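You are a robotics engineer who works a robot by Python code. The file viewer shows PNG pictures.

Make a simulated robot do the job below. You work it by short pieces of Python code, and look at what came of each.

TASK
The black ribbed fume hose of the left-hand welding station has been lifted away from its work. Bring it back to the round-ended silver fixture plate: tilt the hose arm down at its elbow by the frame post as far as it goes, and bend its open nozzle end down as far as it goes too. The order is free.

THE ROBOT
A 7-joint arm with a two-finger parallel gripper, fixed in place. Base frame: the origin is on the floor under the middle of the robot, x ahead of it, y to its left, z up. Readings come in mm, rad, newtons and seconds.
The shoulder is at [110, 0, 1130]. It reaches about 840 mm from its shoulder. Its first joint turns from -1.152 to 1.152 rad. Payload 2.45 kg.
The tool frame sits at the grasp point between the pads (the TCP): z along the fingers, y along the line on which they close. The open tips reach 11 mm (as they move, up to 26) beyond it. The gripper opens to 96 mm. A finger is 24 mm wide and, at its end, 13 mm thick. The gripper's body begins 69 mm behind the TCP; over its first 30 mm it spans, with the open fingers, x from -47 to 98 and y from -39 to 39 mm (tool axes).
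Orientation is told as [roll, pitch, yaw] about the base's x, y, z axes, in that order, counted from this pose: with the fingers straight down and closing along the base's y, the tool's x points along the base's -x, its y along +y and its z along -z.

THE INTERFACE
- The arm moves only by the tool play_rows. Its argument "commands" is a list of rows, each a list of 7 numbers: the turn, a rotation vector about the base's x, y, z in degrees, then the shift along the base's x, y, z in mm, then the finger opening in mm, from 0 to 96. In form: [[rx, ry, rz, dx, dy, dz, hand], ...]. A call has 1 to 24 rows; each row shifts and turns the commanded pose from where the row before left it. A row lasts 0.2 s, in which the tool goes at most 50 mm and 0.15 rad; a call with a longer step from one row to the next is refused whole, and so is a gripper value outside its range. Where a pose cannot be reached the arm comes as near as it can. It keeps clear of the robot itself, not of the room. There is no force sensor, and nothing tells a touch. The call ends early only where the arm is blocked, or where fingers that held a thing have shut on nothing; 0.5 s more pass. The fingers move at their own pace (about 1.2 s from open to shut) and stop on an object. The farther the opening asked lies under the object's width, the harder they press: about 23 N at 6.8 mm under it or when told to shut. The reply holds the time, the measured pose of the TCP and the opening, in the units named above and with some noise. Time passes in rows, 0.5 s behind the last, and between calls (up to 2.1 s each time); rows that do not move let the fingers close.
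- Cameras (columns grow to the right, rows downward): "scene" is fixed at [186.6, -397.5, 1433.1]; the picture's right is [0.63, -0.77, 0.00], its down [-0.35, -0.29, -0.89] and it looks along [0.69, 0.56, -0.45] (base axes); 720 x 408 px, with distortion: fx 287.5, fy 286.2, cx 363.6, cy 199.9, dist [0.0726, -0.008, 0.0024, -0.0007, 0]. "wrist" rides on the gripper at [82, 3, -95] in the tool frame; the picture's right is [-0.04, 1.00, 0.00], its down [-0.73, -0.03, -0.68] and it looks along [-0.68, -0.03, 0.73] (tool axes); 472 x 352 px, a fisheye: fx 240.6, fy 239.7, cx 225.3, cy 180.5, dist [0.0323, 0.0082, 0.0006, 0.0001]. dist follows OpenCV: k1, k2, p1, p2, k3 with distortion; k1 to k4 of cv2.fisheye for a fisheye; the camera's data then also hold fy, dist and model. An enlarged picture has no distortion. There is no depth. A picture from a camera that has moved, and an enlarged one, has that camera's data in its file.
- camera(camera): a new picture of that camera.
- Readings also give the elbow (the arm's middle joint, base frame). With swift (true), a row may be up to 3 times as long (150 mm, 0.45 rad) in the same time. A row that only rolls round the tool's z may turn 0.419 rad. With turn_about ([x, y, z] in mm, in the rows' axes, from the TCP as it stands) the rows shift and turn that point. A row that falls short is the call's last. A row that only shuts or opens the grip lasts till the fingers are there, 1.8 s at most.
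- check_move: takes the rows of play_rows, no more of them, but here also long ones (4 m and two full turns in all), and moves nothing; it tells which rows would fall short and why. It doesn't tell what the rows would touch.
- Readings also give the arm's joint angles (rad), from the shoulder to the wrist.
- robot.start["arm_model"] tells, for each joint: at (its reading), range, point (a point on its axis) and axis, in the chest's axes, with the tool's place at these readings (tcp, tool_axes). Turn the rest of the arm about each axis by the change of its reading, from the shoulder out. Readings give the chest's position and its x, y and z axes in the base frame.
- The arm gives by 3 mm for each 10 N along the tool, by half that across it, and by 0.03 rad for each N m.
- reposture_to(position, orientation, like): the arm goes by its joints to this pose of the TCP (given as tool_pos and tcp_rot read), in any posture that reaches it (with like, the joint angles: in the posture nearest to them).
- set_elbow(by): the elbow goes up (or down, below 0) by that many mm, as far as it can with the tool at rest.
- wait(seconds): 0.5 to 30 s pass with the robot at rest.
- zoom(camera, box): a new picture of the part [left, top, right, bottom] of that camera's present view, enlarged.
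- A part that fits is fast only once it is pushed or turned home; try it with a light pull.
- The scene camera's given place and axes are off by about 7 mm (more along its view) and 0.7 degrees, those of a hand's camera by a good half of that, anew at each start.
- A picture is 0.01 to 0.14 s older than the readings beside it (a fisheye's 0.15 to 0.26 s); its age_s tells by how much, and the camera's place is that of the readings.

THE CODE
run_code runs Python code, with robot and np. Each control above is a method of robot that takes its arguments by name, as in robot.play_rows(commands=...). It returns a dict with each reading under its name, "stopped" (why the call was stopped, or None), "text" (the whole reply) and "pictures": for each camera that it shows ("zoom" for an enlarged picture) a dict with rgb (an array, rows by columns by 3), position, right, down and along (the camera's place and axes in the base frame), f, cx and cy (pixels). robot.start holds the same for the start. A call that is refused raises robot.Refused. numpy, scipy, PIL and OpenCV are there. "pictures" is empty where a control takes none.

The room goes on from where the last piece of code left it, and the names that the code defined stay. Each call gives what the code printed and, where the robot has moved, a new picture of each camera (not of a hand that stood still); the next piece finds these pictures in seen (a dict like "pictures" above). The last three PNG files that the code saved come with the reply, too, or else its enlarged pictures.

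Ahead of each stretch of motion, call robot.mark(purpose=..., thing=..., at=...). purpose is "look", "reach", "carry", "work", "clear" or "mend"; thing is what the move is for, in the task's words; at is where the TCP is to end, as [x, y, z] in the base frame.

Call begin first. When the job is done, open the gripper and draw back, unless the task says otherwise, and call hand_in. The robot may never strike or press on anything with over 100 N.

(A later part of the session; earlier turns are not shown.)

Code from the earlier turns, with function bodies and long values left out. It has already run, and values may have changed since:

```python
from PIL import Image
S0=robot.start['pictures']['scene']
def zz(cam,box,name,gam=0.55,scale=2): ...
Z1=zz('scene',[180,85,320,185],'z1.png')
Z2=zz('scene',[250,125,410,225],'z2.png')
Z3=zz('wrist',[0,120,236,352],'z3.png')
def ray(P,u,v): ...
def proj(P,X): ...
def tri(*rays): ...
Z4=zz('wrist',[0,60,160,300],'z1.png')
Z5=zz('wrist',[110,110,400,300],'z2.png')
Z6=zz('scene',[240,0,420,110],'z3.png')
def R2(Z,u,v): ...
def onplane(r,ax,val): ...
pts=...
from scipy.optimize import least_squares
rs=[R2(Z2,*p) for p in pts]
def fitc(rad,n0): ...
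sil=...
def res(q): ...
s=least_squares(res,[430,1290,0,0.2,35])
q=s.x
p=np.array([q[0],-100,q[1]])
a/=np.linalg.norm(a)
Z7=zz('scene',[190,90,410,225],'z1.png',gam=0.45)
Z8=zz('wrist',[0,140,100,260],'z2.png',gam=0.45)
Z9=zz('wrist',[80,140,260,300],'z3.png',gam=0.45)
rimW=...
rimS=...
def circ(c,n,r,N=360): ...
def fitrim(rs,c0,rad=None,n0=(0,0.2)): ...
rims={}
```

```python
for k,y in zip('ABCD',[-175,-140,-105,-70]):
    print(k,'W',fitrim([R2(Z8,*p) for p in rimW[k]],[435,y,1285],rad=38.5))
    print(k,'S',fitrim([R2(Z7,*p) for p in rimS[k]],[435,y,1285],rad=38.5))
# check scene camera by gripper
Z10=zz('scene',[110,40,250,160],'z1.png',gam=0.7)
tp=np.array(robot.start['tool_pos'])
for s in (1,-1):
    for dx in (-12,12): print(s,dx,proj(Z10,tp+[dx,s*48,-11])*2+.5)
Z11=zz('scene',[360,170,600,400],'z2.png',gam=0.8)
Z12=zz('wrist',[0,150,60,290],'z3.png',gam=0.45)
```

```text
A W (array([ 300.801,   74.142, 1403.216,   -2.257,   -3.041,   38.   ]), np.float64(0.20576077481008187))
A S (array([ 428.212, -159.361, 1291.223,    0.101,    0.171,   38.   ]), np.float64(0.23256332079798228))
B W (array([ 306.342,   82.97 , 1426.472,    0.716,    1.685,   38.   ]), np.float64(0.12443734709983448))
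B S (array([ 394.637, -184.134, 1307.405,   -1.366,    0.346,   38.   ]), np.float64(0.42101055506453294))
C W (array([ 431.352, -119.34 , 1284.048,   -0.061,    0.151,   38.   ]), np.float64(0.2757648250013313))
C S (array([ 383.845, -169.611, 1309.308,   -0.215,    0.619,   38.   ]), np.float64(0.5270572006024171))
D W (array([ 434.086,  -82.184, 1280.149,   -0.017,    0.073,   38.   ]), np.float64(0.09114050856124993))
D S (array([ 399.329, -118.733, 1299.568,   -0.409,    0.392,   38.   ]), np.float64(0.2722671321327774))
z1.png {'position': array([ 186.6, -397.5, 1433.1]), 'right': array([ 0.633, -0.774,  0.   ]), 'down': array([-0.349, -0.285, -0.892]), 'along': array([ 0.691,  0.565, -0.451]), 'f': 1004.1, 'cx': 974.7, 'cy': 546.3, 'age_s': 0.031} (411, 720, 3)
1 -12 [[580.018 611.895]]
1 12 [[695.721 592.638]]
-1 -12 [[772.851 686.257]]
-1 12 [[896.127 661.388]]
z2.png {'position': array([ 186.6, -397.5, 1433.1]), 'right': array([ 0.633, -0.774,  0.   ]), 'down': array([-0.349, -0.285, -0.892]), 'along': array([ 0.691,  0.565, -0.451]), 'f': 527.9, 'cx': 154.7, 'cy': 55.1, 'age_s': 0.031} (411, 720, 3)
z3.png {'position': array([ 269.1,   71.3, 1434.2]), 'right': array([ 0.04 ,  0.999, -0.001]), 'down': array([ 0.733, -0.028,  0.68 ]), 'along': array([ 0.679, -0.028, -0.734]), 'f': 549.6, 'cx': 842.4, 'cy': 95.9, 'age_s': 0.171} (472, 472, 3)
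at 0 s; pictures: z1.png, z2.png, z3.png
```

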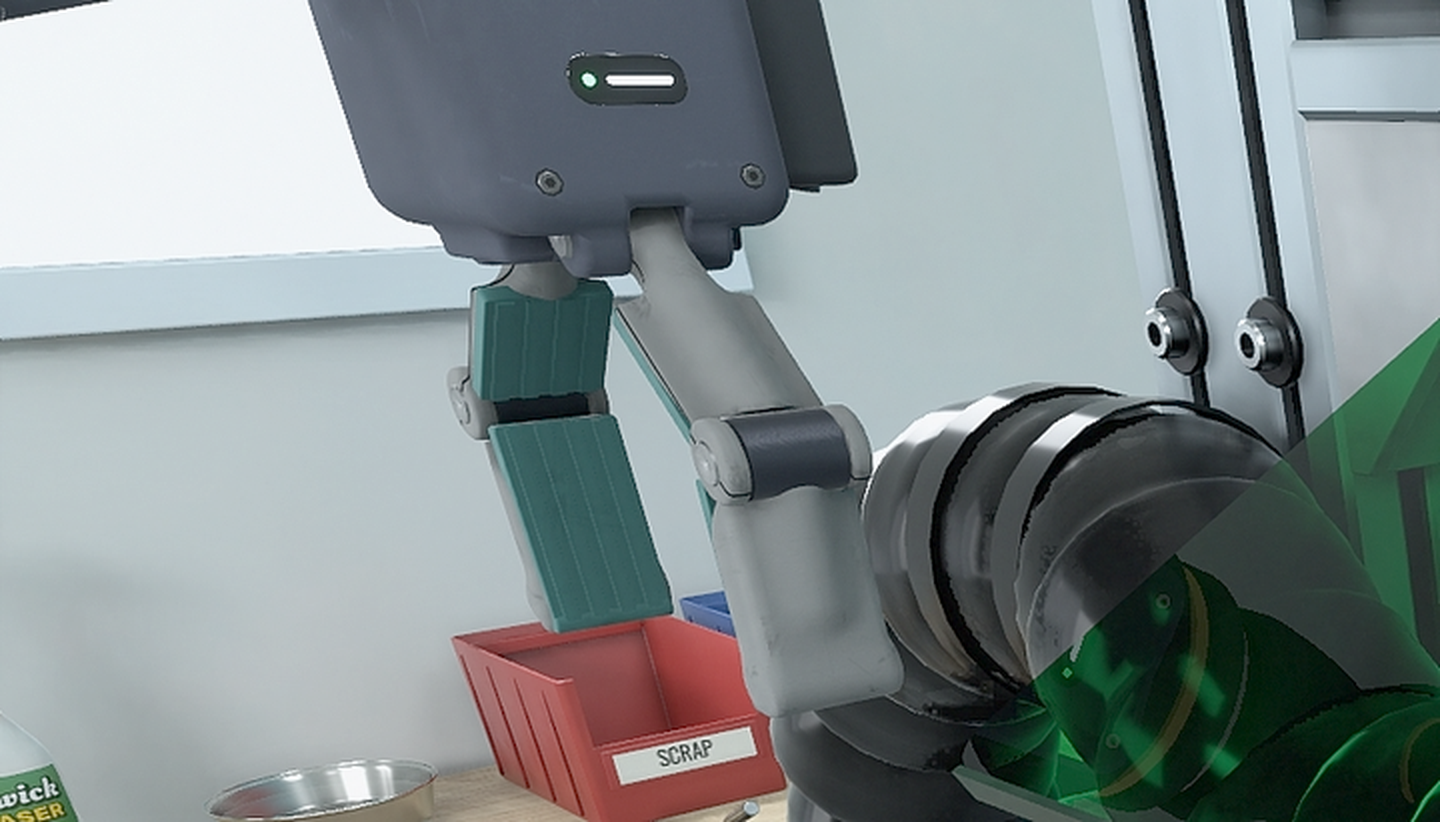

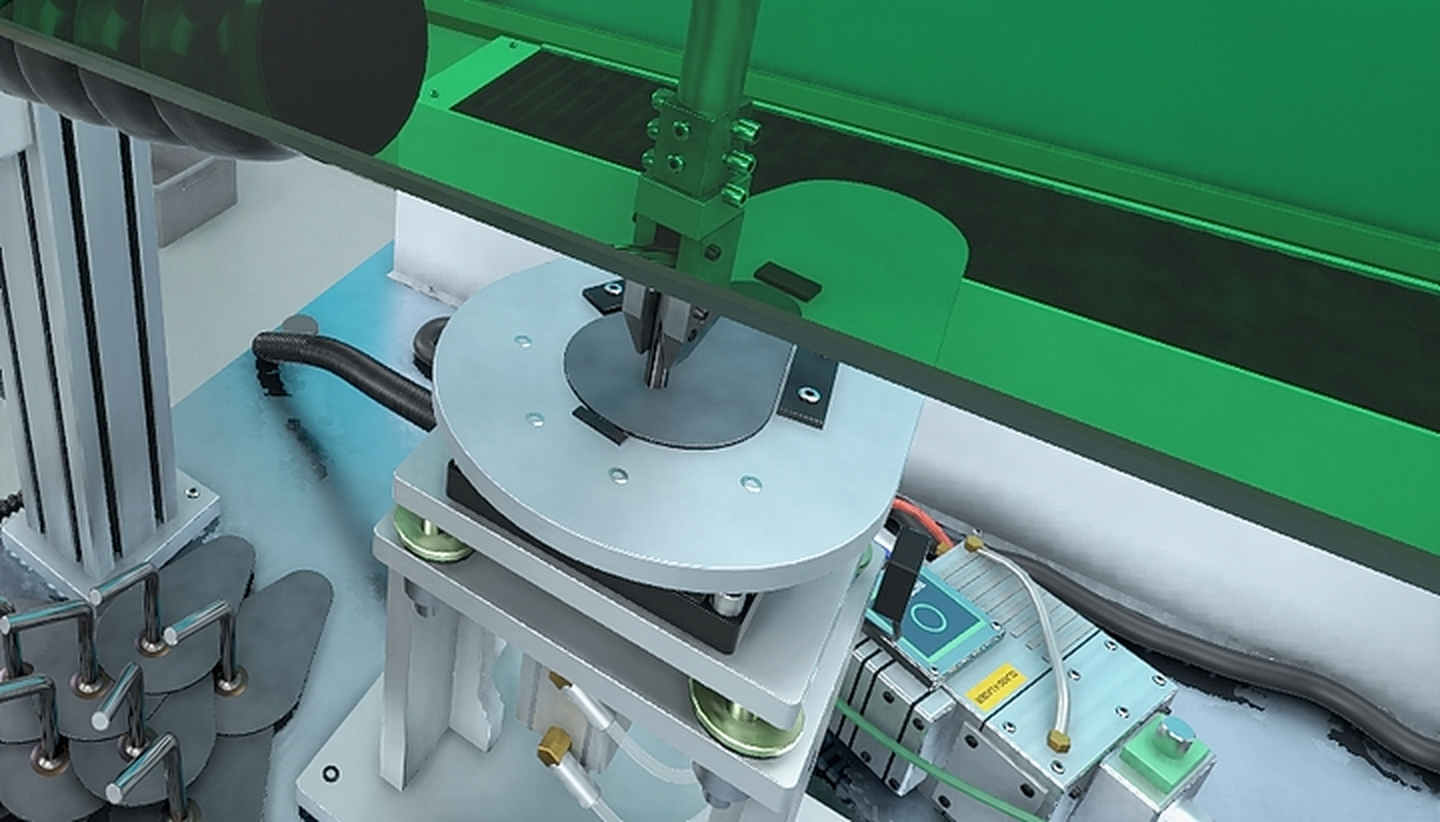

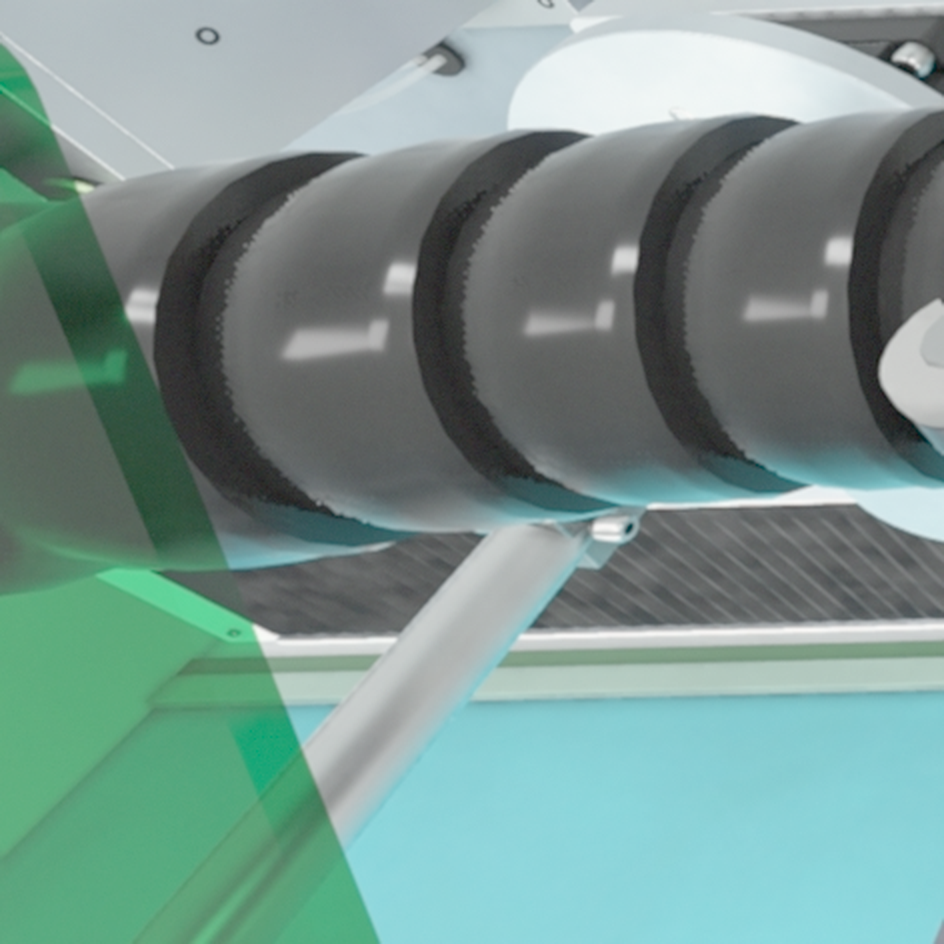

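```python
from scipy.spatial.transform import Rotation as Rot
corr=[('flaptop',(Z6,678,412),(Z3,316,780)),('screw',(Z6,810,284),(Z3,117,905)),
('b1',(Z7,319,443),(Z9,921,260)),('b2',(Z7,476,774),(Z9,703,50)),('b3',(Z7,377,720),(Z9,887,43)),
('basehole',(Z11,331,773),(Z4,760,224)),('upcorner-',(Z11,797,707),(Z8,400,137)),('convscrew',(Z11,513,45),(Z8,25,814))]
for n,a,b in corr: print(n,tri(R2(*a),R2(*b)))
print('upcorner+',tri(R2(Z11,393,478),R2(Z8,890,108)))
print('hole',tri(R2(Z11,619,476),R2(Z8,520,238)),tri(R2(Z11,751,484),R2(Z8,520,238)))
for z in (1100,1110,1120):
    print(z,[onplane(R2(Z11,*p),2,z) for p in [(435,380),(500,500),(600,555),(720,570),(850,535),(968,255)]])
    print(z,[onplane(R2(Z8,*p),2,z) for p in [(332,235),(380,170),(480,145),(620,160),(740,215)]])
```

```text
flaptop (array([ 475.3,  -98.2, 1427.5]), [1.8, 1.8])
screw (array([ 474.5, -129.8, 1447.2]), [0.1, 0.1])
b1 (array([ 429.2,   97.1, 1259.5]), [4.1, 4.1])
b2 (array([ 430.7,   42.7, 1164.9]), [4.6, 4.6])
b3 (array([ 430. ,   96.7, 1165.4]), [4.7, 4.7])
basehole (array([ 486.5, -173. ,  819.9]), [5.4, 5.4])
upcorner- (array([ 495.1, -380.2, 1065.8]), [4.9, 4.9])
convscrew (array([ 479.6, -249. , 1311.5]), [15.6, 15.6])
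upcorner+ (array([ 491.5, -201.1, 1064.7]), [4.2, 4.2])
hole (array([ 499.9, -299.6, 1123.2]), [3.7, 3.7]) (array([ 531.2, -336.9, 1103. ]), [9.4, 9.4])
1100 [array([ 518.9, -201.2, 1100. ]), array([ 475.3, -260.9, 1100. ]), array([ 475.9, -304.1, 1100. ]), array([ 498.1, -342.1, 1100. ]), array([ 546.3, -375.4, 1100. ]), array([ 789.8, -372.6, 1100. ])]
1100 [array([ 518.1, -395.7, 1100. ]), array([ 491.8, -358.5, 1100. ]), array([ 483.4, -318.2, 1100. ]), array([ 491. , -275.9, 1100. ]), array([ 515. , -248.5, 1100. ])]
1110 [array([ 508.9, -207.1, 1110. ]), array([ 466.7, -265. , 1110. ]), array([ 467.2, -306.9, 1110. ]), array([ 488.8, -343.7, 1110. ]), array([ 535.5, -376.1, 1110. ]), array([ 771.7, -373.3, 1110. ])]
1110 [array([ 510.7, -381.7, 1110. ]), array([ 485.2, -345.6, 1110. ]), array([ 477. , -306.6, 1110. ]), array([ 484.4, -265.5, 1110. ]), array([ 507.7, -238.9, 1110. ])]
1120 [array([ 498.9, -213. , 1120. ]), array([ 458. , -269.1, 1120. ]), array([ 458.5, -309.7, 1120. ]), array([ 479.4, -345.4, 1120. ]), array([ 524.7, -376.7, 1120. ]), array([ 753.6, -374.1, 1120. ])]
1120 [array([ 503.2, -367.8, 1120. ]), array([ 478.5, -332.7, 1120. ]), array([ 470.6, -294.9, 1120. ]), array([ 477.7, -255.1, 1120. ]), array([ 500.3, -229.3, 1120. ])]
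at 0 s; pictures: none, as the robot has not moved
```

```python
corr=[c for c in corr if c[0]!='convscrew']+[('upcorner+',(Z11,393,478),(Z8,890,108))]
def adjS(P,q):
    R=Rot.from_rotvec(q[3:6]).as_matrix();Q=dict(P)
    Q['position']=P['position']+q[:3]
    for k in('right','down','along'):Q[k]=R@P[k]
    return Q
def sd(r1,r2):
    n=np.cross(r1[1],r2[1]);n/=np.linalg.norm(n);return (r1[0]-r2[0])@n
known_S=[(tp+[-11.5,48,-11],(Z10,555,632)),(tp+[11.5,48,-11],(Z10,672,612))]
def res(q):
    out=[]
    for n,a,b in corr: out.append(sd(R2(adjS(a[0],q[:6]),*a[1:]),R2(adjS(b[0],q[6:]),*b[1:]))/0.8)
    for X,a in known_S:
        o,d=R2(adjS(a[0],q[:6]),*a[1:]); out+=list(np.cross(X-o,d)/1.2)
    out+=list(q[:3]/4.5)+list(q[3:6]/0.007)+list(q[6:9]/2.5)+list(q[9:]/0.004)
    return out
s=least_squares(res,np.zeros(12));qc=s.x;print(qc,s.fun)
def RS(Z,u,v):return R2(adjS(Z,qc[:6]),u,v)
def RW(Z,u,v):return R2(adjS(Z,qc[6:]),u,v)
for n,a,b in corr: print(n,tri(RS(*a),RW(*b)))
print('flap low',tri(RS(Z1,460,562),RW(Z4,48,378)))
print('knuckle -y',tri(RS(Z10,706,461),RW(Z9,95,385))[0]-tp)
print('knuckle +y',tri(RS(Z10,458,402),RW(Z5,727,437))[0]-tp)
print('pad tip +y',tri(RS(Z10,555,632),RW(Z5,563,278))[0]-tp, tri(RS(Z10,672,612),RW(Z5,546,362))[0]-tp)
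print('pad root +y',tri(RS(Z10,490,427),RW(Z5,640,433))[0]-tp)
sil=[RW(Z8,*p) for p in [(110,279),(370,254),(600,238),(830,229),(150,717),(400,680),(620,659),(830,648)]]+[RS(Z2,*p) for p in [(500,177),(660,194),(860,189),(320,585),(500,647),(690,694),(860,725)]]
def res(q):
    out=[]
    ys=np.linspace(-260,30,600);u=-(ys+120)
    C=np.c_[q[0]+q[2]*u,ys,q[1]+q[3]*u+q[5]*u*u/1000]
    for o,d in sil: out.append(np.linalg.norm(np.cross(C-o,d),axis=1).min()-q[4])
    return out
s=least_squares(res,[430,1290,0,0.2,35,0]);print(s.x,s.fun)
rs=[RS(Z2,*p) for p in pts]
for rad in (35,36,37,38):print(rad,fitc(rad,[0,0]))
rimW2={'A':[(360,154),(310,152),(240,172),(190,220),(163,290),(155,360),(175,440),(220,495),(290,530),(370,541)],
'B':[(585,134),(540,130),(485,150),(440,200),(417,265),(414,330),(432,410),(470,470),(520,505),(580,513)]}
for k,y in zip('AB',[-190,-155]):
    print(k,'W',fitrim([RW(Z12,*p) for p in rimW2[k]],[428,y,1297 if k=='A' else 1290],rad=38))
for k,y in zip('CD',[-120,-82]):
    print(k,'W',fitrim([RW(Z8,*p) for p in rimW[k]],[432,y,1283],rad=38))
```

```text
[ 7.445  3.559  1.073  0.002 -0.001  0.    -4.544  0.404  3.229  0.001
  0.    -0.002] [-3.399  2.203  0.717  0.11   0.234 -0.18   1.216 -0.977 -0.358  0.113
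  0.055 -0.339 -0.001 -0.542  1.654  0.791  0.238  0.234 -0.153  0.052
 -1.818  0.162  1.291  0.172  0.04  -0.51 ]
flaptop (array([ 475.3, -102.2, 1430. ]), [1.4, 1.4])
screw (array([ 473.6, -133.8, 1449.6]), [0.9, 0.9])
b1 (array([ 432. ,   97.5, 1260.5]), [0.3, 0.3])
b2 (array([ 431.6,   42. , 1167.7]), [0.0, 0.0])
b3 (array([ 431.4,   96.6, 1167.8]), [0.1, 0.1])
basehole (array([ 484.5, -171.4,  829.9]), [0.1, 0.1])
upcorner- (array([ 490.7, -375.9, 1075.1]), [0.5, 0.5])
upcorner+ (array([ 489.2, -200.5, 1071.7]), [0.4, 0.4])
flap low (array([ 320.8, -102.5, 1344.4]), [0.7, 0.7])
knuckle -y [-13.3 -64.4  35.8]
knuckle +y [-14.   55.7  35.7]
pad tip +y [-12.9  43.  -10.4] [ 10.6  43.6 -10.6]
pad root +y [-12.4  44.6  32.1]
[ 418.714 1294.32    -0.057    0.127   36.492    0.897] [ 0.147 -0.063 -0.109 -0.003 -0.331 -0.082  0.368  0.536 -0.146 -0.173
 -0.191  0.779  0.024 -0.429 -0.327]
35 (array([ 418.579, -225.073, 1315.45 ,   -0.08 ,    0.278]), np.float64(0.6408796629645579))
36 (array([ 424.994, -220.248, 1312.058,   -0.08 ,    0.278]), np.float64(0.6591907179862346))
37 (array([ 431.41 , -215.423, 1308.666,   -0.08 ,    0.278]), np.float64(0.6775015246048497))
38 (array([ 437.825, -210.599, 1305.274,   -0.08 ,    0.278]), np.float64(0.6958123068353004))
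A W (array([ 421.629, -193.485, 1299.551,   -0.122,    0.295,   38.   ]), np.float64(0.46836030065115547))
B W (array([ 422.883, -155.433, 1293.567,   -0.137,    0.254,   38.   ]), np.float64(0.12725274411240878))
C W (array([ 424.313, -116.654, 1289.055,   -0.061,    0.151,   38.   ]), np.float64(0.2640390571712412))
D W (array([ 427.148,  -80.297, 1285.109,   -0.025,    0.073,   38.   ]), np.float64(0.09791005234163191))
at 0 s; pictures: none, as the robot has not moved
```

```python
corr2=[c for c in corr if c[0]!='flaptop']
def res(q):
    out=[]
    S=lambda a:R2(adjS(a[0],q[:6]),*a[1:]);W=lambda a:R2(adjS(a[0],q[6:12]),*a[1:])
    for n,a,b in corr2: out.append(sd(S(a),W(b))/0.8)
    kx,ky,kz,pw,pz=q[12:]
    for X,a,b in [([kx,-ky,kz],(Z10,706,461),(Z9,95,385)),([kx,ky,kz],(Z10,458,402),(Z5,727,437)),([-pw,48,pz],(Z10,555,632),(Z5,563,278)),([pw,48,pz],(Z10,672,612),(Z5,546,362)),([-pw,-48,pz],None,(Z9,371,108)),([pw,-48,pz],None,(Z9,423,248))]:
        X=tp+np.array(X)
        if a: o,d=S(a); out+=list(np.cross(X-o,d)/0.8)
        o,d=W(b); out+=list(np.cross(X-o,d)/0.8)
    out+=list(q[:3]/4.5)+list(q[3:6]/0.007)+list(q[6:9]/2.5)+list(q[9:12]/0.004)+[(pz+11)/1.]
    return out
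s=least_squares(res,np.r_[np.zeros(12),-13,60,36,11.5,-11]);qc=s.x[:12];print(s.x,np.abs(s.fun).max())
for n,a,b in corr: print(n,tri(RS(*a),RW(*b)))
print('flap low',tri(RS(Z1,460,562),RW(Z4,48,378)))
sil=[RW(Z8,*p) for p in [(110,279),(370,254),(600,238),(830,229),(150,717),(400,680),(620,659),(830,648)]]+[RS(Z2,*p) for p in [(500,177),(660,194),(860,189),(320,585),(500,647),(690,694),(860,725)]]
def res(q):
    ys=np.linspace(-260,30,600);u=-(ys+120)
    C=np.c_[q[0]+q[2]*u,ys,q[1]+q[3]*u+q[5]*u*u/1000]
    return [np.linalg.norm(np.cross(C-o,d),axis=1).min()-q[4] for o,d in sil]
s=least_squares(res,[430,1290,0,0.2,35,0]);print(s.x,s.fun)
rs=[RS(Z2,*p) for p in pts]
for rad in (34,35,36):print(rad,fitc(rad,[0,0]))
Rhome=np.diag([-1.,1,-1])
def Rof(rpy): return Rot.from_euler('xyz',rpy).as_matrix()@Rhome
def toolR(roll,tilt,yaw=0):
    # fingers along +x, closing vertically, camera on -y; tilt up, then roll about base x
    R0=np.array([[0,0,1.],[-1,0,0],[0,-1,0]])
    return Rot.from_euler('x',roll,degrees=True).as_matrix()@Rot.from_euler('y',-tilt,degrees=True).as_matrix()@Rot.from_euler('z',yaw,degrees=True).as_matrix()@R0
def row(p0,R0,p1,R1,w): return [*map(float,Rot.from_matrix(R1@R0.T).as_rotvec(degrees=True)),*map(float,np.array(p1)-p0),float(w)]
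Rs=Rof(robot.start['tcp_rot'])
G=np.array([417,-205,1303.])
for tilt,yaw in [(25,0),(25,10),(20,0),(30,10)]:
    R=toolR(-10,tilt,yaw);P=G-70*R[:,2]
    r=robot.check_move(commands=[row(tp,Rs,P,R,96),row(P,R,G,R,96)])
    print(tilt,yaw,P,r)
```

```text
[  4.063   1.857   1.489   0.001  -0.002  -0.004  -4.015   4.264   2.672
   0.004   0.001  -0.002 -12.966  60.312  35.05   11.822 -11.501] 1.7054620788033443
flaptop (array([ 477.9, -100. , 1429.5]), [2.2, 2.2])
screw (array([ 476.2, -132.1, 1449.4]), [0.0, 0.0])
b1 (array([ 434.3,  102.2, 1258.1]), [0.2, 0.2])
b2 (array([ 434.1,   46.3, 1163.6]), [0.0, 0.0])
b3 (array([ 434. ,  101.6, 1163.7]), [0.1, 0.1])
basehole (array([ 488.7, -170. ,  817.6]), [0.1, 0.1])
upcorner- (array([ 495. , -378.7, 1066.9]), [0.4, 0.4])
upcorner+ (array([ 493. , -199.7, 1064.7]), [0.4, 0.4])
flap low (array([ 321.3,  -98.8, 1342.9]), [0.6, 0.6])
[ 419.912 1292.71    -0.061    0.132   36.866    0.866] [-0.104 -0.221 -0.215 -0.097 -0.442 -0.272  0.166  0.39   0.145  0.028
  0.005  0.836  0.168 -0.246 -0.142]
34 (array([ 409.534, -232.563, 1319.317,   -0.085,    0.279]), np.float64(0.6225689035829944))
35 (array([ 415.972, -227.766, 1315.927,   -0.085,    0.279]), np.float64(0.6408797186547943))
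36 (array([ 422.409, -222.97 , 1312.537,   -0.085,    0.279]), np.float64(0.659190615236362))
25 0 [ 353.558 -210.137 1273.866] {'stopped': None, 'text': 'would fall short: row 1, 2 (row 1: joint 4 at its end (1 is at the shoulder); short by 112.0 mm and 0.96 rad; another posture of the arm reaches the last pose)', 'would fall short': 'row 1, 2 (row 1: joint 4 at its end (1 is at the shoulder); short by 112.0 mm and 0.96 rad; another posture of the arm reaches the last pose)', 'pictures': {}}
25 10 [ 354.522 -222.03  1276.42 ] {'stopped': None, 'text': 'would fall short: row 1, 2 (row 1: joint 4 at its end (1 is at the shoulder); short by 114.0 mm and 0.977 rad; another posture of the arm reaches the last pose)', 'would fall short': 'row 1, 2 (row 1: joint 4 at its end (1 is at the shoulder); short by 114.0 mm and 0.977 rad; another posture of the arm reaches the last pose)', 'pictures': {}}
20 0 [ 351.222 -209.157 1279.422] {'stopped': None, 'text': 'would fall short: row 1, 2 (row 1: joint 4 at its end (1 is at the shoulder); short by 101.0 mm and 0.855 rad; another posture of the arm reaches the last pose)', 'would fall short': 'row 1, 2 (row 1: joint 4 at its end (1 is at the shoulder); short by 101.0 mm and 0.855 rad; another posture of the arm reaches the last pose)', 'pictures': {}}
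30 10 [ 357.299 -222.956 1271.166] {'stopped': None, 'text': 'would fall short: row 1, 2 (row 1: joint 4 at its end (1 is at the shoulder); short by 125.0 mm and 1.1 rad; another posture of the arm reaches the last pose)', 'would fall short': 'row 1, 2 (row 1: joint 4 at its end (1 is at the shoulder); short by 125.0 mm and 1.1 rad; another posture of the arm reaches the last pose)', 'pictures': {}}
at 0 s; pictures: scene, wrist
```

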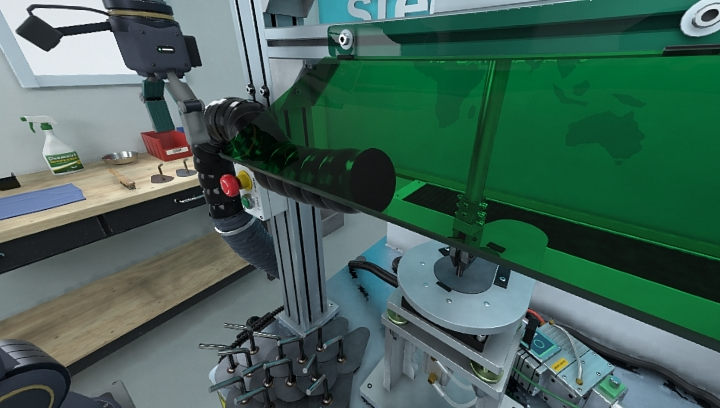

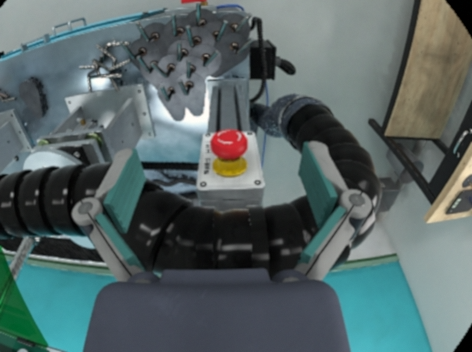

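```python
M=robot.start['arm_model'];CH=np.array([110,0,1130.])
q0=np.array(M['at']);LIM=np.array(M['range']);PT=np.array(M['point']);AX=np.array(M['axis']);AX/=np.linalg.norm(AX,axis=1)[:,None]
def rotm(a,t):
    K=np.array([[0,-a[2],a[1]],[a[2],0,-a[0]],[-a[1],a[0],0]]);return np.eye(3)+np.sin(t)*K+(1-np.cos(t))*K@K
def fk(q):
    R=np.eye(3);t=np.zeros(3);pts=[];axs=[]
    for i in range(7):
        pts.append(R@PT[i]+t+CH);axs.append(R@AX[i])
        Ri=rotm(AX[i],q[i]-q0[i]);t=t+R@(PT[i]-Ri@PT[i]);R=R@Ri
    return R@np.array(M['tcp'])+t+CH,R@np.array(M['tool_axes']).T,np.array(pts),np.array(axs)
print(fk(np.zeros(7)))
for j4 in (1.5,2,2.3,2.5,2.565):
    q=q0.copy();q[3]=j4;print(j4,np.linalg.norm(fk(q)[2][5]-CH))
def ik(p,R,qs,w=0.5):
    def res(q):
        P,RR,_,_=fk(q);return np.r_[P-p,300*Rot.from_matrix(RR@R.T).as_rotvec(),w*(q-qs)]
    s=least_squares(res,np.clip(qs,LIM[:,0]+1e-3,LIM[:,1]-1e-3),bounds=(LIM[:,0],LIM[:,1]));return s.x,np.linalg.norm(s.fun[:6])
rng=np.random.default_rng(0)
R=toolR(-10,25,10);P=G-60*R[:,2]
print('wrist',P-216.6*R[:,2],np.linalg.norm(P-216.6*R[:,2]-CH))
for i in range(25):
    q,e=ik(P,R,rng.uniform(LIM[:,0],LIM[:,1])*0.8)
    if e<1: print(q,fk(q)[2][3].round())
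```

```text
(array([ 110.119,    0.015, 1966.531]), array([[ 1.,  0.,  0.],
       [-0.,  1., -0.],
       [-0.,  0.,  1.]]), array([[ 110.   ,    0.   , 1014.   ],
       [ 110.   ,    0.   , 1130.   ],
       [ 110.017,    0.039, 1226.686],
       [ 137.848,   -0.008, 1452.403],
       [ 110.043,   -0.043, 1547.636],
       [ 110.092,    0.025, 1749.931],
       [ 110.1  ,    0.022, 1814.931]]), array([[ 0.,  0., -1.],
       [ 0.,  1.,  0.],
       [ 0., -0.,  1.],
       [-0.,  1.,  0.],
       [ 0., -0.,  1.],
       [ 0.,  1.,  0.],
       [ 0., -0.,  1.]]))
1.5 491.7904477720725
2 382.3122481483017
2.3 304.8336492144756
2.5 249.3649272233867
2.565 230.80263838822472
wrist [ 170.124 -272.292 1197.969] 287.0148100354201
[-0.635 -1.217 -1.474  2.365 -1.873 -0.707 -1.171] [-116. -201. 1244.]
[-0.675 -1.466 -1.355  2.365 -2.131 -0.461 -0.967] [-123. -221. 1170.]
[-0.675 -1.466 -1.355  2.365 -2.131 -0.461 -0.967] [-123. -221. 1170.]
[-0.64  -1.265 -1.452  2.365 -1.909 -0.658 -1.146] [-119. -205. 1230.]
[-0.63  -1.162 -1.5    2.365 -1.836 -0.763 -1.196] [-112. -196. 1260.]
[ 1.027  0.243 -0.357  2.365 -1.367 -2.007 -1.233] [ 155.  -93. 1437.]
[ 0.485  2.043 -2.161  2.365  1.368 -2.007  1.18 ] [ 359. -158.  997.]
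[-0.67  -0.68  -1.775  2.365 -1.617 -1.274 -1.289] [ -35. -150. 1377.]
[ 1.117  0.236 -0.258  2.366  1.764  1.984  1.903] [ 148.  -94. 1437.]
[-0.675 -1.466 -1.355  2.365 -2.131 -0.461 -0.967] [-123. -221. 1170.]
[-0.675 -1.466 -1.356  2.365  1.011  0.461  2.173] [-123. -221. 1170.]
[-0.675 -1.466 -1.356  2.365  1.011  0.461  2.173] [-123. -221. 1170.]
[-0.645 -0.78  -1.705  2.365 -1.654 -1.166 -1.282] [ -57. -160. 1357.]
[ 1.026  0.243 -0.357  2.365 -1.367 -2.007 -1.233] [ 155.  -93. 1437.]
[-0.64  -1.263 -1.453  2.365 -1.907 -0.66  -1.147] [-119. -205. 1231.]
[ 0.485  2.043 -2.161  2.365  1.368 -2.007  1.18 ] [ 359. -158.  997.]
[ 1.027  0.243 -0.357  2.365 -1.367 -2.007 -1.233] [ 155.  -93. 1437.]
at 0 s; pictures: none, as the robot has not moved
```

```python
def boxpts(x,y,z,n=4):
    return np.array([[a,b,c] for a in np.linspace(*x,n) for b in np.linspace(*y,n) for c in np.linspace(*z,n)])
FING=np.vstack([boxpts((-12,12),(s*48,s*61),(-25,11),3) for s in (1,-1)]+[boxpts((-14,14),(s*50,s*70),(-42,-28),2) for s in (1,-1)]+[boxpts((-12,12),(s*35,s*52),(-58,-52),2) for s in (1,-1)])
BODY=np.vstack([boxpts((-47,45),(-39,39),(-150,-69)),boxpts((60,115),(-22,22),(-145,-78))])
HAND=np.vstack([FING,BODY])
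def dseg(X,a,b):
    a=np.array(a,float);b=np.array(b,float);t=np.clip((X-a)@(b-a)/((b-a)@(b-a)),0,1);return np.linalg.norm(X-a-np.outer(t,b-a),axis=1)
def dbox(X,lo,hi): return np.linalg.norm(np.maximum(np.maximum(np.array(lo)-X,X-np.array(hi)),0),axis=1)
FA=np.array([320,0,1342.]);FB=np.array([477,0,1429.]);fu=(FB-FA)/np.linalg.norm(FB-FA);fn=np.array([-fu[2],0,fu[0]])
def dflap(X):
    Y=np.c_[(X-FA)@fu,X[:,1],(X-FA)@fn];return dbox(Y,[0,-900,-5],[180,-97,1])
HOSE=[(450,175,1150),(440,170,1260),(435,110,1315),(435,40,1315),(428,-25,1282),(422,-80,1288),(418,-155,1298),(415,-225,1315)]
def dhose(X): return np.min([dseg(X,a,b) for a,b in zip(HOSE,HOSE[1:])],axis=0)-38
def dfix(X): return np.min([dbox(X,[392,50,1210],[440,95,1255]),dbox(X,[420,35,1155],[480,110,1268]),dbox(X,[476,-30,800],[570,115,1800]),dbox(X,[476,-385,800],[800,-195,1112]),dbox(X,[300,-900,0],[900,130,900])],axis=0)
def clear(q):
    p,R,J,_=fk(q);X=p+HAND@R.T
    A=np.vstack([np.linspace(J[3],J[5],8),J[6]])
    return np.array([dflap(X).min(),dhose(X).min(),dfix(X).min(),dflap(A).min()-55,np.linalg.norm(X-CH,axis=1).min()-75])
def minnorm(q,p,R,it=8):
    q=q.copy()
    for _ in range(it):
        P,RR,J,A=fk(q);e=np.r_[p-P,300*Rot.from_matrix(R@RR.T).as_rotvec()]
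        Jm=np.vstack([np.cross(A,P-J).T,300*A.T]);q+=Jm.T@np.linalg.solve(Jm@Jm.T+4*np.eye(6),e)
    return q
G=np.array([416,-205,1309.]);RG=toolR(-13,30,12)
print('at grasp',dflap(G+4*RG[:,1]+HAND@RG.T).min())
for y,z in [(-205,1309),(-170,1301),(-135,1295)]:
  print(y,[(t,round(dflap(np.array([417,y,z])+6*toolR(-10,t,12)[:,1]+HAND@toolR(-10,t,12).T).min(),1)) for t in (15,20,25,30,35,40,45)])
```

```text
at grasp 1.517580234602768
-205 [(15, np.float64(0.0)), (20, np.float64(0.0)), (25, np.float64(1.5)), (30, np.float64(4.6)), (35, np.float64(7.3)), (40, np.float64(10.2)), (45, np.float64(13.5))]
-170 [(15, np.float64(3.8)), (20, np.float64(5.9)), (25, np.float64(8.5)), (30, np.float64(11.6)), (35, np.float64(14.3)), (40, np.float64(17.2)), (45, np.float64(20.5))]
-135 [(15, np.float64(9.1)), (20, np.float64(11.2)), (25, np.float64(13.8)), (30, np.float64(16.9)), (35, np.float64(19.6)), (40, np.float64(22.5)), (45, np.float64(25.8))]
at 0 s; pictures: none, as the robot has not moved
```

```python
G1=np.array([420,-128,1294.]);R1=toolR(-9,28,20)
A1=G1+5*R1[:,1];P1=A1-52*R1[:,2]
print(P1,'wrist',P1-216.6*R1[:,2],np.linalg.norm(P1-216.6*R1[:,2]-CH))
qp,e=ik(P1,R1,q0,w=1.0);print(qp,e,fk(qp)[2][3])
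for seed in ([-0.3,-0.6,-1.4,2.4,-1.6,-1.3,-1.3],[0,-0.5,1.2,2.4,1.5,1.3,1.9],[0,-0.5,-1.2,2.4,1.5,1.3,1.9]):
    q,e=ik(P1,R1,np.array(seed),w=1.0);print(q,e,fk(q)[2][3])
R1b=R1@np.diag([-1,-1,1.])
q,e=ik(P1,R1b,q0,w=1.0);print('other roll',q,e,fk(q)[2][3])
for t in np.linspace(0,1,13):
    q=q0+(qp-q0)*t;p,R,J,_=fk(q);print(round(t,2),p.round(),R[:,2].round(2),J[3].round(),clear(q).round())
```

```text
[ 379.203 -149.845 1269.764] wrist [ 199.49  -237.963 1186.974] 260.53966042695544
[-0.779 -1.466 -1.375  2.46  -2.085 -0.485 -1.1  ] 0.024782200136541168 [ -98.727 -244.178 1169.064]
[-0.755 -0.763 -1.703  2.46  -1.671 -1.209 -1.398] 0.005295086008716386 [ -35.322 -174.482 1360.55 ]
[ 1.117  0.211 -0.101  2.461  1.679  1.982  1.746] 0.00831791618455599 [ 148.953  -86.282 1439.446]
[-0.75  -0.789 -1.688  2.461  1.463  1.181  1.746] 0.008509353917193476 [ -40.216 -177.647 1354.928]
other roll [-0.733 -0.983 -1.588  2.461  1.393  0.976 -1.362] 0.02795373979607485 [ -71.002 -200.37  1308.342]
0.0 [ 352.   70. 1340.] [ 0.  0. -1.] [  81.   -5. 1452.] [ 97.  35.  78. 147. 229.]
0.08 [ 373.   12. 1349.] [ 0.24 -0.1  -0.97] [  49.  -18. 1447.] [ 44.  13.  74. 121. 224.]
0.17 [ 387.  -51. 1365.] [ 0.44 -0.21 -0.88] [  19.  -35. 1439.] [  3.  15.  73. 101. 212.]
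0.25 [ 392. -115. 1383.] [ 0.59 -0.31 -0.75] [ -10.  -54. 1426.] [  5.  29.  74.  90. 220.]
0.33 [ 390. -175. 1397.] [ 0.7  -0.39 -0.6 ] [ -35.  -75. 1409.] [  0.  24. 115.  89. 244.]
0.42 [ 386. -226. 1404.] [ 0.78 -0.44 -0.45] [ -57.  -97. 1389.] [  0.  13. 160.  83. 265.]
0.5 [ 383. -265. 1402.] [ 0.84 -0.44 -0.31] [ -76. -121. 1366.] [  0.   4. 195.  68. 280.]
0.58 [ 384. -289. 1390.] [ 0.9  -0.4  -0.17] [ -91. -144. 1339.] [  0.   4. 221.  48. 283.]
0.67 [ 388. -296. 1371.] [ 0.95 -0.31 -0.05] [-101. -168. 1309.] [  0.   8. 212.  29. 260.]
0.75 [ 394. -284. 1346.] [ 0.98 -0.18  0.06] [-107. -190. 1277.] [  4.   7. 185.  20. 234.]
0.83 [ 398. -254. 1318.] [ 0.99 -0.    0.16] [-108. -211. 1242.] [  0.   8. 158.  31. 208.]
0.92 [ 395. -207. 1292.] [0.94 0.2  0.27] [-105. -229. 1206.] [  0.  -1. 135.  57. 182.]
1.0 [ 379. -150. 1270.] [0.83 0.41 0.38] [ -99. -244. 1169.] [ 14.  15. 123.  88. 148.]
at 0 s; pictures: none, as the robot has not moved
```

```python
from scipy.optimize import minimize
def path(pa,Ra,pb,Rb,v,N):
    w=Rot.from_matrix(Rb@Ra.T).as_rotvec();out=[]
    for t in np.linspace(0,1,N+1):
        b1=3*t*(1-t)**2;b2=3*t*t*(1-t)
        R=Rot.from_rotvec(b1*v[6:9]+b2*v[9:12]).as_matrix()@Rot.from_rotvec(w*t).as_matrix()@Ra
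        out.append((pa+(pb-pa)*t+100*(b1*v[:3]+b2*v[3:6]),R))
    return out
def rows_of(ps,w=96): return [row(*a,*b,w) for a,b in zip(ps,ps[1:])]
def cost(v,Rb):
    ps=path(tp,Rs,P1,Rb,v,20);rw=np.array(rows_of(ps));out=list((rw[:,:3]*0.5).ravel())+list((rw[:,3:6]*0.15).ravel())
    for i,(p,R) in enumerate(ps):
        X=p+HAND@R.T;m=min(35,14+5*(20-i))
        out+=[max(0,m-dflap(X).min()),max(0,m-dhose(X).min()),max(0,45-dfix(X).min()),max(0,260-np.linalg.norm(p-216.6*R[:,2]-CH))]
    return out
best={}
for nm,Rb in (('cam-',R1),('cam+',R1b)):
    s=least_squares(cost,np.r_[-0.6,-0.2,-0.5,-0.7,-0.7,-0.6,0.5,0,0,0.5,0,0.3],args=(Rb,));best[nm]=s.x
    ps=path(tp,Rs,P1,Rb,s.x,22);rw=np.array(rows_of(ps));print(nm,s.cost,s.x,np.linalg.norm(rw[:,:3],axis=1).max(),np.linalg.norm(rw[:,:3],axis=1).sum(),np.linalg.norm(rw[:,3:6],axis=1).sum())
    q=q0.copy()
    for i,(p,R) in enumerate(ps):
        q=minnorm(q,p,R)
        if i%2==0: print(p.round(),R[:,2].round(2),q.round(2),fk(q)[2][3].round(),clear(q).round())
    print(robot.check_move(commands=rw.tolist())['text'])
```

```text
cam- 254.87436650027655 [-0.746  0.12  -1.009 -1.153 -1.175 -1.048  0.477  0.215  0.171  0.093
  0.65   0.765] 10.53143965070241 168.53513472047018 352.08386209947076
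[ 351.   69. 1339.] [ 0.  0. -1.] [-0.22 -0.18  0.05  1.49  0.01  1.83  0.27] [  80.   -5. 1452.] [ 96.  36.  78. 147. 228.]
[ 334.   50. 1308.] [ 0.11 -0.01 -0.99] [-0.23 -0.34  0.01  1.73 -0.03  1.65  0.06] [  32.  -18. 1443.] [ 76.  35.  68. 125. 191.]
[ 319.   24. 1281.] [ 0.23 -0.02 -0.97] [-0.27 -0.5  -0.05  1.94 -0.09  1.48 -0.15] [ -15.  -35. 1427.] [ 53.  35.  77. 100. 141.]
[ 308.   -4. 1259.] [ 0.36 -0.01 -0.93] [-0.32 -0.67 -0.13  2.12 -0.17  1.32 -0.35] [ -58.  -59. 1400.] [ 40.  38.  95.  74. 107.]
[ 299.  -35. 1243.] [ 0.5   0.02 -0.86] [-0.38 -0.85 -0.24  2.27 -0.26  1.19 -0.56] [ -97.  -89. 1362.] [ 37.  42. 116.  62.  90.]
[ 294.  -65. 1231.] [ 0.64  0.08 -0.77] [-0.45 -1.05 -0.38  2.38 -0.38  1.08 -0.77] [-127. -125. 1312.] [ 35.  44. 139.  68.  72.]
[ 294.  -94. 1225.] [ 0.76  0.15 -0.64] [-0.53 -1.27 -0.52  2.44 -0.51  1.   -0.99] [-143. -163. 1249.] [ 38.  45. 155.  86.  75.]
[ 299. -119. 1223.] [ 0.85  0.24 -0.48] [-0.61 -1.49 -0.65  2.46 -0.63  0.95 -1.2 ] [-143. -196. 1178.] [ 41.  45. 166. 101.  87.]
[ 309. -139. 1227.] [ 0.91  0.31 -0.28] [-0.7  -1.7  -0.74  2.46 -0.73  0.9  -1.42] [-124. -222. 1108.] [ 39.  40. 175. 110. 104.]
[ 326. -152. 1236.] [ 0.93  0.37 -0.07] [-0.81 -1.9  -0.8   2.46 -0.84  0.82 -1.64] [ -90. -239. 1044.] [ 34.  32. 161. 110. 114.]
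[ 349. -156. 1250.] [0.9  0.4  0.16] [-0.95 -2.08 -0.84  2.46 -0.97  0.71 -1.88] [ -43. -249.  990.] [ 23.  24. 134. 102. 128.]
[ 379. -150. 1270.] [0.83 0.41 0.38] [-1.14 -2.22 -0.87  2.46 -1.13  0.55 -2.17] [  18. -253.  950.] [ 14.  15. 123.  88. 148.]
would fall short: row 15, 16, 17, 18, 19, 20, 21, 22 (row 15: the arm would meet the robot's body; short by 12.0 mm and 0.14 rad; another posture of the arm reaches the last pose)
cam+ 140.89369611239275 [-0.963  0.33  -0.475 -0.592 -0.284 -1.008  0.031 -0.164 -0.224  0.055
  0.003  0.087] 6.83635226282325 118.77214037452227 302.43073320440385
[ 351.   69. 1339.] [ 0.  0. -1.] [-0.22 -0.18  0.05  1.49  0.01  1.83  0.27] [  80.   -5. 1452.] [ 96.  36.  78. 147. 228.]
[ 330.   56. 1320.] [ 0.17  0.13 -0.98] [-0.18 -0.39 -0.02  1.74  0.1   1.61  0.27] [  14.  -18. 1439.] [ 77.  48.  77. 122. 189.]
[ 316.   39. 1301.] [ 0.32  0.25 -0.91] [-0.17 -0.58 -0.12  1.95  0.17  1.41  0.22] [ -40.  -28. 1415.] [ 61.  59.  77.  93. 142.]
[ 307.   19. 1283.] [ 0.46  0.35 -0.82] [-0.17 -0.73 -0.24  2.13  0.23  1.25  0.14] [ -82.  -39. 1388.] [44. 68. 78. 67. 99.]
[ 304.   -3. 1267.] [ 0.57  0.43 -0.7 ] [-0.19 -0.86 -0.4   2.27  0.28  1.11  0.03] [-110.  -53. 1361.] [36. 74. 79. 56. 65.]
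[ 305.  -26. 1254.] [ 0.66  0.5  -0.56] [-0.24 -0.95 -0.6   2.37  0.32  1.   -0.09] [-129.  -74. 1336.] [40. 72. 87. 60. 41.]
[ 310.  -51. 1244.] [ 0.73  0.55 -0.41] [-0.32 -1.04 -0.8   2.43  0.35  0.9  -0.21] [-138. -103. 1310.] [ 36.  67. 100.  71.  33.]
[ 318.  -74. 1238.] [ 0.78  0.58 -0.25] [-0.42 -1.13 -0.99  2.46  0.37  0.8  -0.31] [-142. -137. 1280.] [ 43.  59. 115.  81.  38.]
[ 330.  -97. 1237.] [ 0.81  0.58 -0.09] [-0.52 -1.25 -1.15  2.46  0.39  0.72 -0.39] [-139. -172. 1244.] [ 37.  48. 132.  89.  49.]
[ 345. -118. 1242.] [0.83 0.55 0.07] [-0.62 -1.37 -1.24  2.45  0.43  0.62 -0.46] [-131. -203. 1202.] [ 32.  37. 139.  94.  60.]
[ 361. -136. 1252.] [0.84 0.5  0.23] [-0.72 -1.52 -1.29  2.45  0.49  0.48 -0.53] [-115. -231. 1154.] [ 24.  25. 128.  94.  71.]
[ 379. -150. 1270.] [0.83 0.41 0.38] [-0.84 -1.7  -1.26  2.46  0.54  0.29 -0.62] [ -85. -256. 1096.] [ 14.  15. 123.  88.  86.]
every row is in reach
at 0 s; pictures: scene, wrist
```

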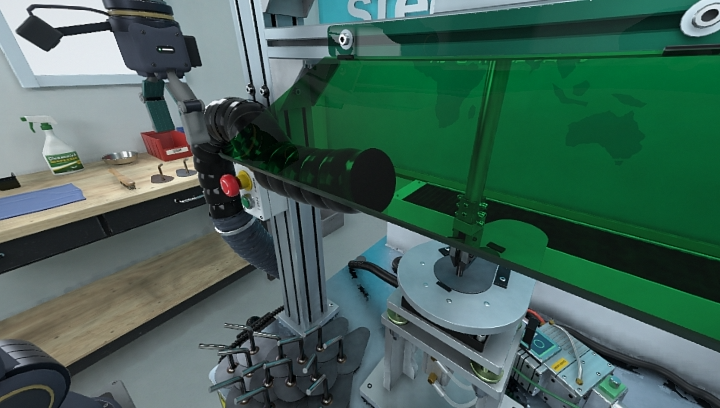

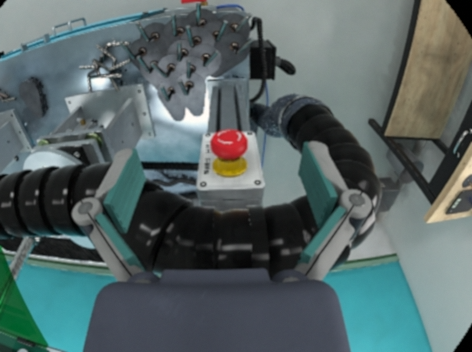

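```python
FL=np.diag([-1,-1,1.])
def TR(roll,tilt,yaw): return toolR(roll,tilt,yaw)@FL
def rx(p,h,a):
    h=np.array([0,h[0],h[1]],float);return Rot.from_euler('x',a,degrees=True).apply(np.array(p,float)-h)+h
psA=path(tp,Rs,P1,R1b,best['cam+'],12)
for H1,a1,H2,a2 in [((-25,1282),25,(-155,1298),30),((-25,1282),40,(-117,1292),45),((40,1315),25,(-117,1292),40)]:
  for tl,yw in [(0,20),(-10,20),(-15,15)]:
    ps=psA+[(A1,R1b)]
    for t in (0.33,0.66,1): ps.append((rx(G1,H1,a1*t)+[0,0,-10],TR(-9+a1*t,28+(tl-28)*t,20+(yw-20)*t)))
    for t in (0,0.33,0.66,1): ps.append((rx(rx(G+[0,0,-10],H2,a2*t),H1,a1),TR(-14+a1+a2*t,tl,yw)))
    print(H1,a1,H2,a2,tl,yw,ps[-1][0].round(),[round(np.linalg.norm(p-216.6*R[:,2]-CH)) for p,R in ps[13:]],robot.check_move(commands=rows_of(ps))['text'])
```

```text
(-25, 1282) 25 (-155, 1298) 30 0 20 [ 416. -179. 1201.] [266, 247, 239, 239, 297, 286, 272, 257] every row is in reach
(-25, 1282) 25 (-155, 1298) 30 -10 20 [ 416. -179. 1201.] [266, 248, 249, 262, 315, 306, 296, 283] every row is in reach
(-25, 1282) 25 (-155, 1298) 30 -15 15 [ 416. -179. 1201.] [266, 244, 245, 264, 311, 305, 297, 287] every row is in reach
(-25, 1282) 40 (-117, 1292) 45 0 20 [ 416. -117. 1143.] [266, 237, 220, 210, 262, 238, 212, 183] would fall short: row 15, 16, 17, 18, 19, 20 (row 15: joint 4 at its end (1 is at the shoulder); short by 16.0 mm and 0.192 rad; no clear posture reaches the last pose from here; it does with the tool turned by [-0.07, -0.122, 0.227] rad about the base axes)
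(-25, 1282) 40 (-117, 1292) 45 -10 20 [ 416. -117. 1143.] [266, 239, 231, 235, 281, 260, 236, 209] would fall short: row 20 (row 20: joint 4 at its end (1 is at the shoulder); short by 20.0 mm and 0.209 rad; no clear posture reaches the last pose from here; it does with the tool turned by [-0.087, 0.07, 0.244] rad about the base axes)
(-25, 1282) 40 (-117, 1292) 45 -15 15 [ 416. -117. 1143.] [266, 235, 228, 239, 279, 261, 239, 214] would fall short: row 15, 20 (row 15: joint 4 at its end (1 is at the shoulder); short by 9.0 mm and 0.105 rad; no clear posture reaches the last pose from here; it does with the tool turned by [-0.07, 0.07, 0.244] rad about the base axes)
(40, 1315) 25 (-117, 1292) 40 0 20 [ 416. -136. 1151.] [266, 239, 224, 214, 273, 256, 236, 213] would fall short: row 15, 16, 17, 18, 19, 20 (row 15: joint 4 at its end (1 is at the shoulder); short by 11.0 mm and 0.105 rad; no clear posture reaches the last pose from here; it does with the tool turned by [-0.087, 0.157, 0.192] rad about the base axes)
(40, 1315) 25 (-117, 1292) 40 -10 20 [ 416. -136. 1151.] [266, 241, 232, 236, 289, 274, 257, 236] every row is in reach
(40, 1315) 25 (-117, 1292) 40 -15 15 [ 416. -136. 1151.] [266, 236, 228, 237, 284, 272, 256, 238] every row is in reach
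at 0 s; pictures: scene, wrist
```

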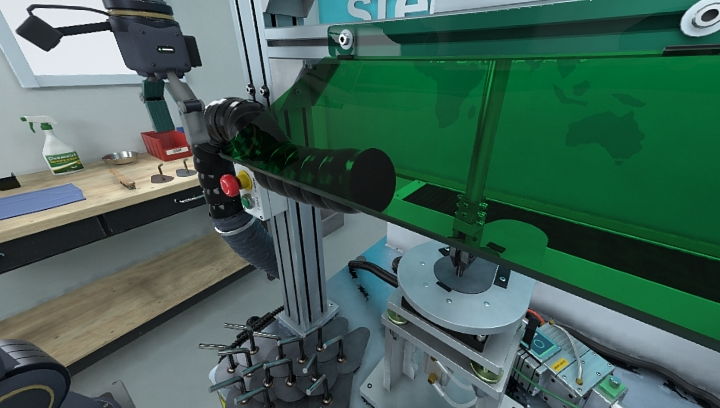

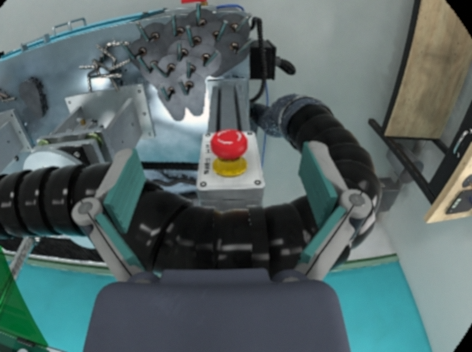

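```python
REF=robot.zoom(camera='scene',box=[190,85,470,305])['pictures']['zoom']
def path_t(pa,Ra,pb,Rb,v,ts):
    w=Rot.from_matrix(Rb@Ra.T).as_rotvec();out=[]
    for t in ts:
        b1=3*t*(1-t)**2;b2=3*t*t*(1-t)
        R=Rot.from_rotvec(b1*v[6:9]+b2*v[9:12]).as_matrix()@Rot.from_rotvec(w*t).as_matrix()@Ra
        out.append((pa+(pb-pa)*t+100*(b1*v[:3]+b2*v[3:6]),R))
    return out
cmd=[tp.copy(),Rs.copy()];log=[]
def go(ps,w=96):
    global last
    rw=rows_of([tuple(cmd)]+list(ps),w)
    c=robot.check_move(commands=rw)['text']
    if 'every row' not in c: print('NOT RUN',c);return None
    r=robot.play_rows(commands=rw);last=r
    cmd[0],cmd[1]=np.array(ps[-1][0]),ps[-1][1]
    rep(r);return r
def rep(r):
    p=np.array(r['tool_pos']);R=Rof(r['tcp_rot']);log.append((cmd[0].copy(),cmd[1].copy(),p,R,r))
    print(r['text']);print('stopped',r['stopped'],'cmd',cmd[0].round(1),'dev',(p-cmd[0]).round(1),'tool',(cmd[1].T@(p-cmd[0])).round(1),'rot tool',Rot.from_matrix(cmd[1].T@R).as_rotvec())
sp=np.r_[0.4,0.8,np.ones(14),0.85,0.6,0.3];ts=np.cumsum(sp)/sp.sum()
ps=path_t(tp,Rs,P1,R1b,best['cam+'],ts)
rw=np.array(rows_of([tuple(cmd)]+ps));print(np.linalg.norm(rw[:,:3],axis=1).max())
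robot.mark(purpose='reach',thing='fume hose arm',at=P1.round().tolist())
r=go(ps)
if r:
    W1=robot.camera(camera='wrist')['pictures']['wrist']
    Image.fromarray((255*(W1['rgb']/255.)**0.55).astype(np.uint8)).resize((1416,1056),Image.LANCZOS).save('w.png')
    Y1=zz('scene',[190,85,470,305],'z1.png')
```

```text
8.248512730816275
clock: 5.2
tool_pos: [379.0, -149.4, 1269.7]
tcp_rot: [1.982, -0.311, -1.247]
width: 96.2
joint angles: [-0.883, -0.457, -1.953, 2.461, 1.56, 1.539, -1.412]
elbow: [33.8, -134.8, 1415.2]
joints allow a turn about the tool's z of: [4.363, -1.571]
chest position: [110.5, -0.3, 1129.9]
chest axes: [[1.0, 0.0, 0.0], [0.0, 1.0, 0.0], [0.0, 0.0, 1.0]]
stopped None cmd [ 379.2 -149.8 1269.8] dev [-0.2  0.4 -0.1] tool [ 0.5  0.1 -0. ] rot tool [0.002 0.001 0.   ]
z1.png {'position': array([ 186.6, -397.5, 1433.1]), 'right': array([ 0.633, -0.774,  0.   ]), 'down': array([-0.349, -0.285, -0.892]), 'along': array([ 0.691,  0.565, -0.451]), 'f': 541.2, 'cx': 420.0, 'cy': 215.1, 'age_s': 0.05} (411, 720, 3)
at 5 s; pictures: scene, wrist, w.png, z1.png
```

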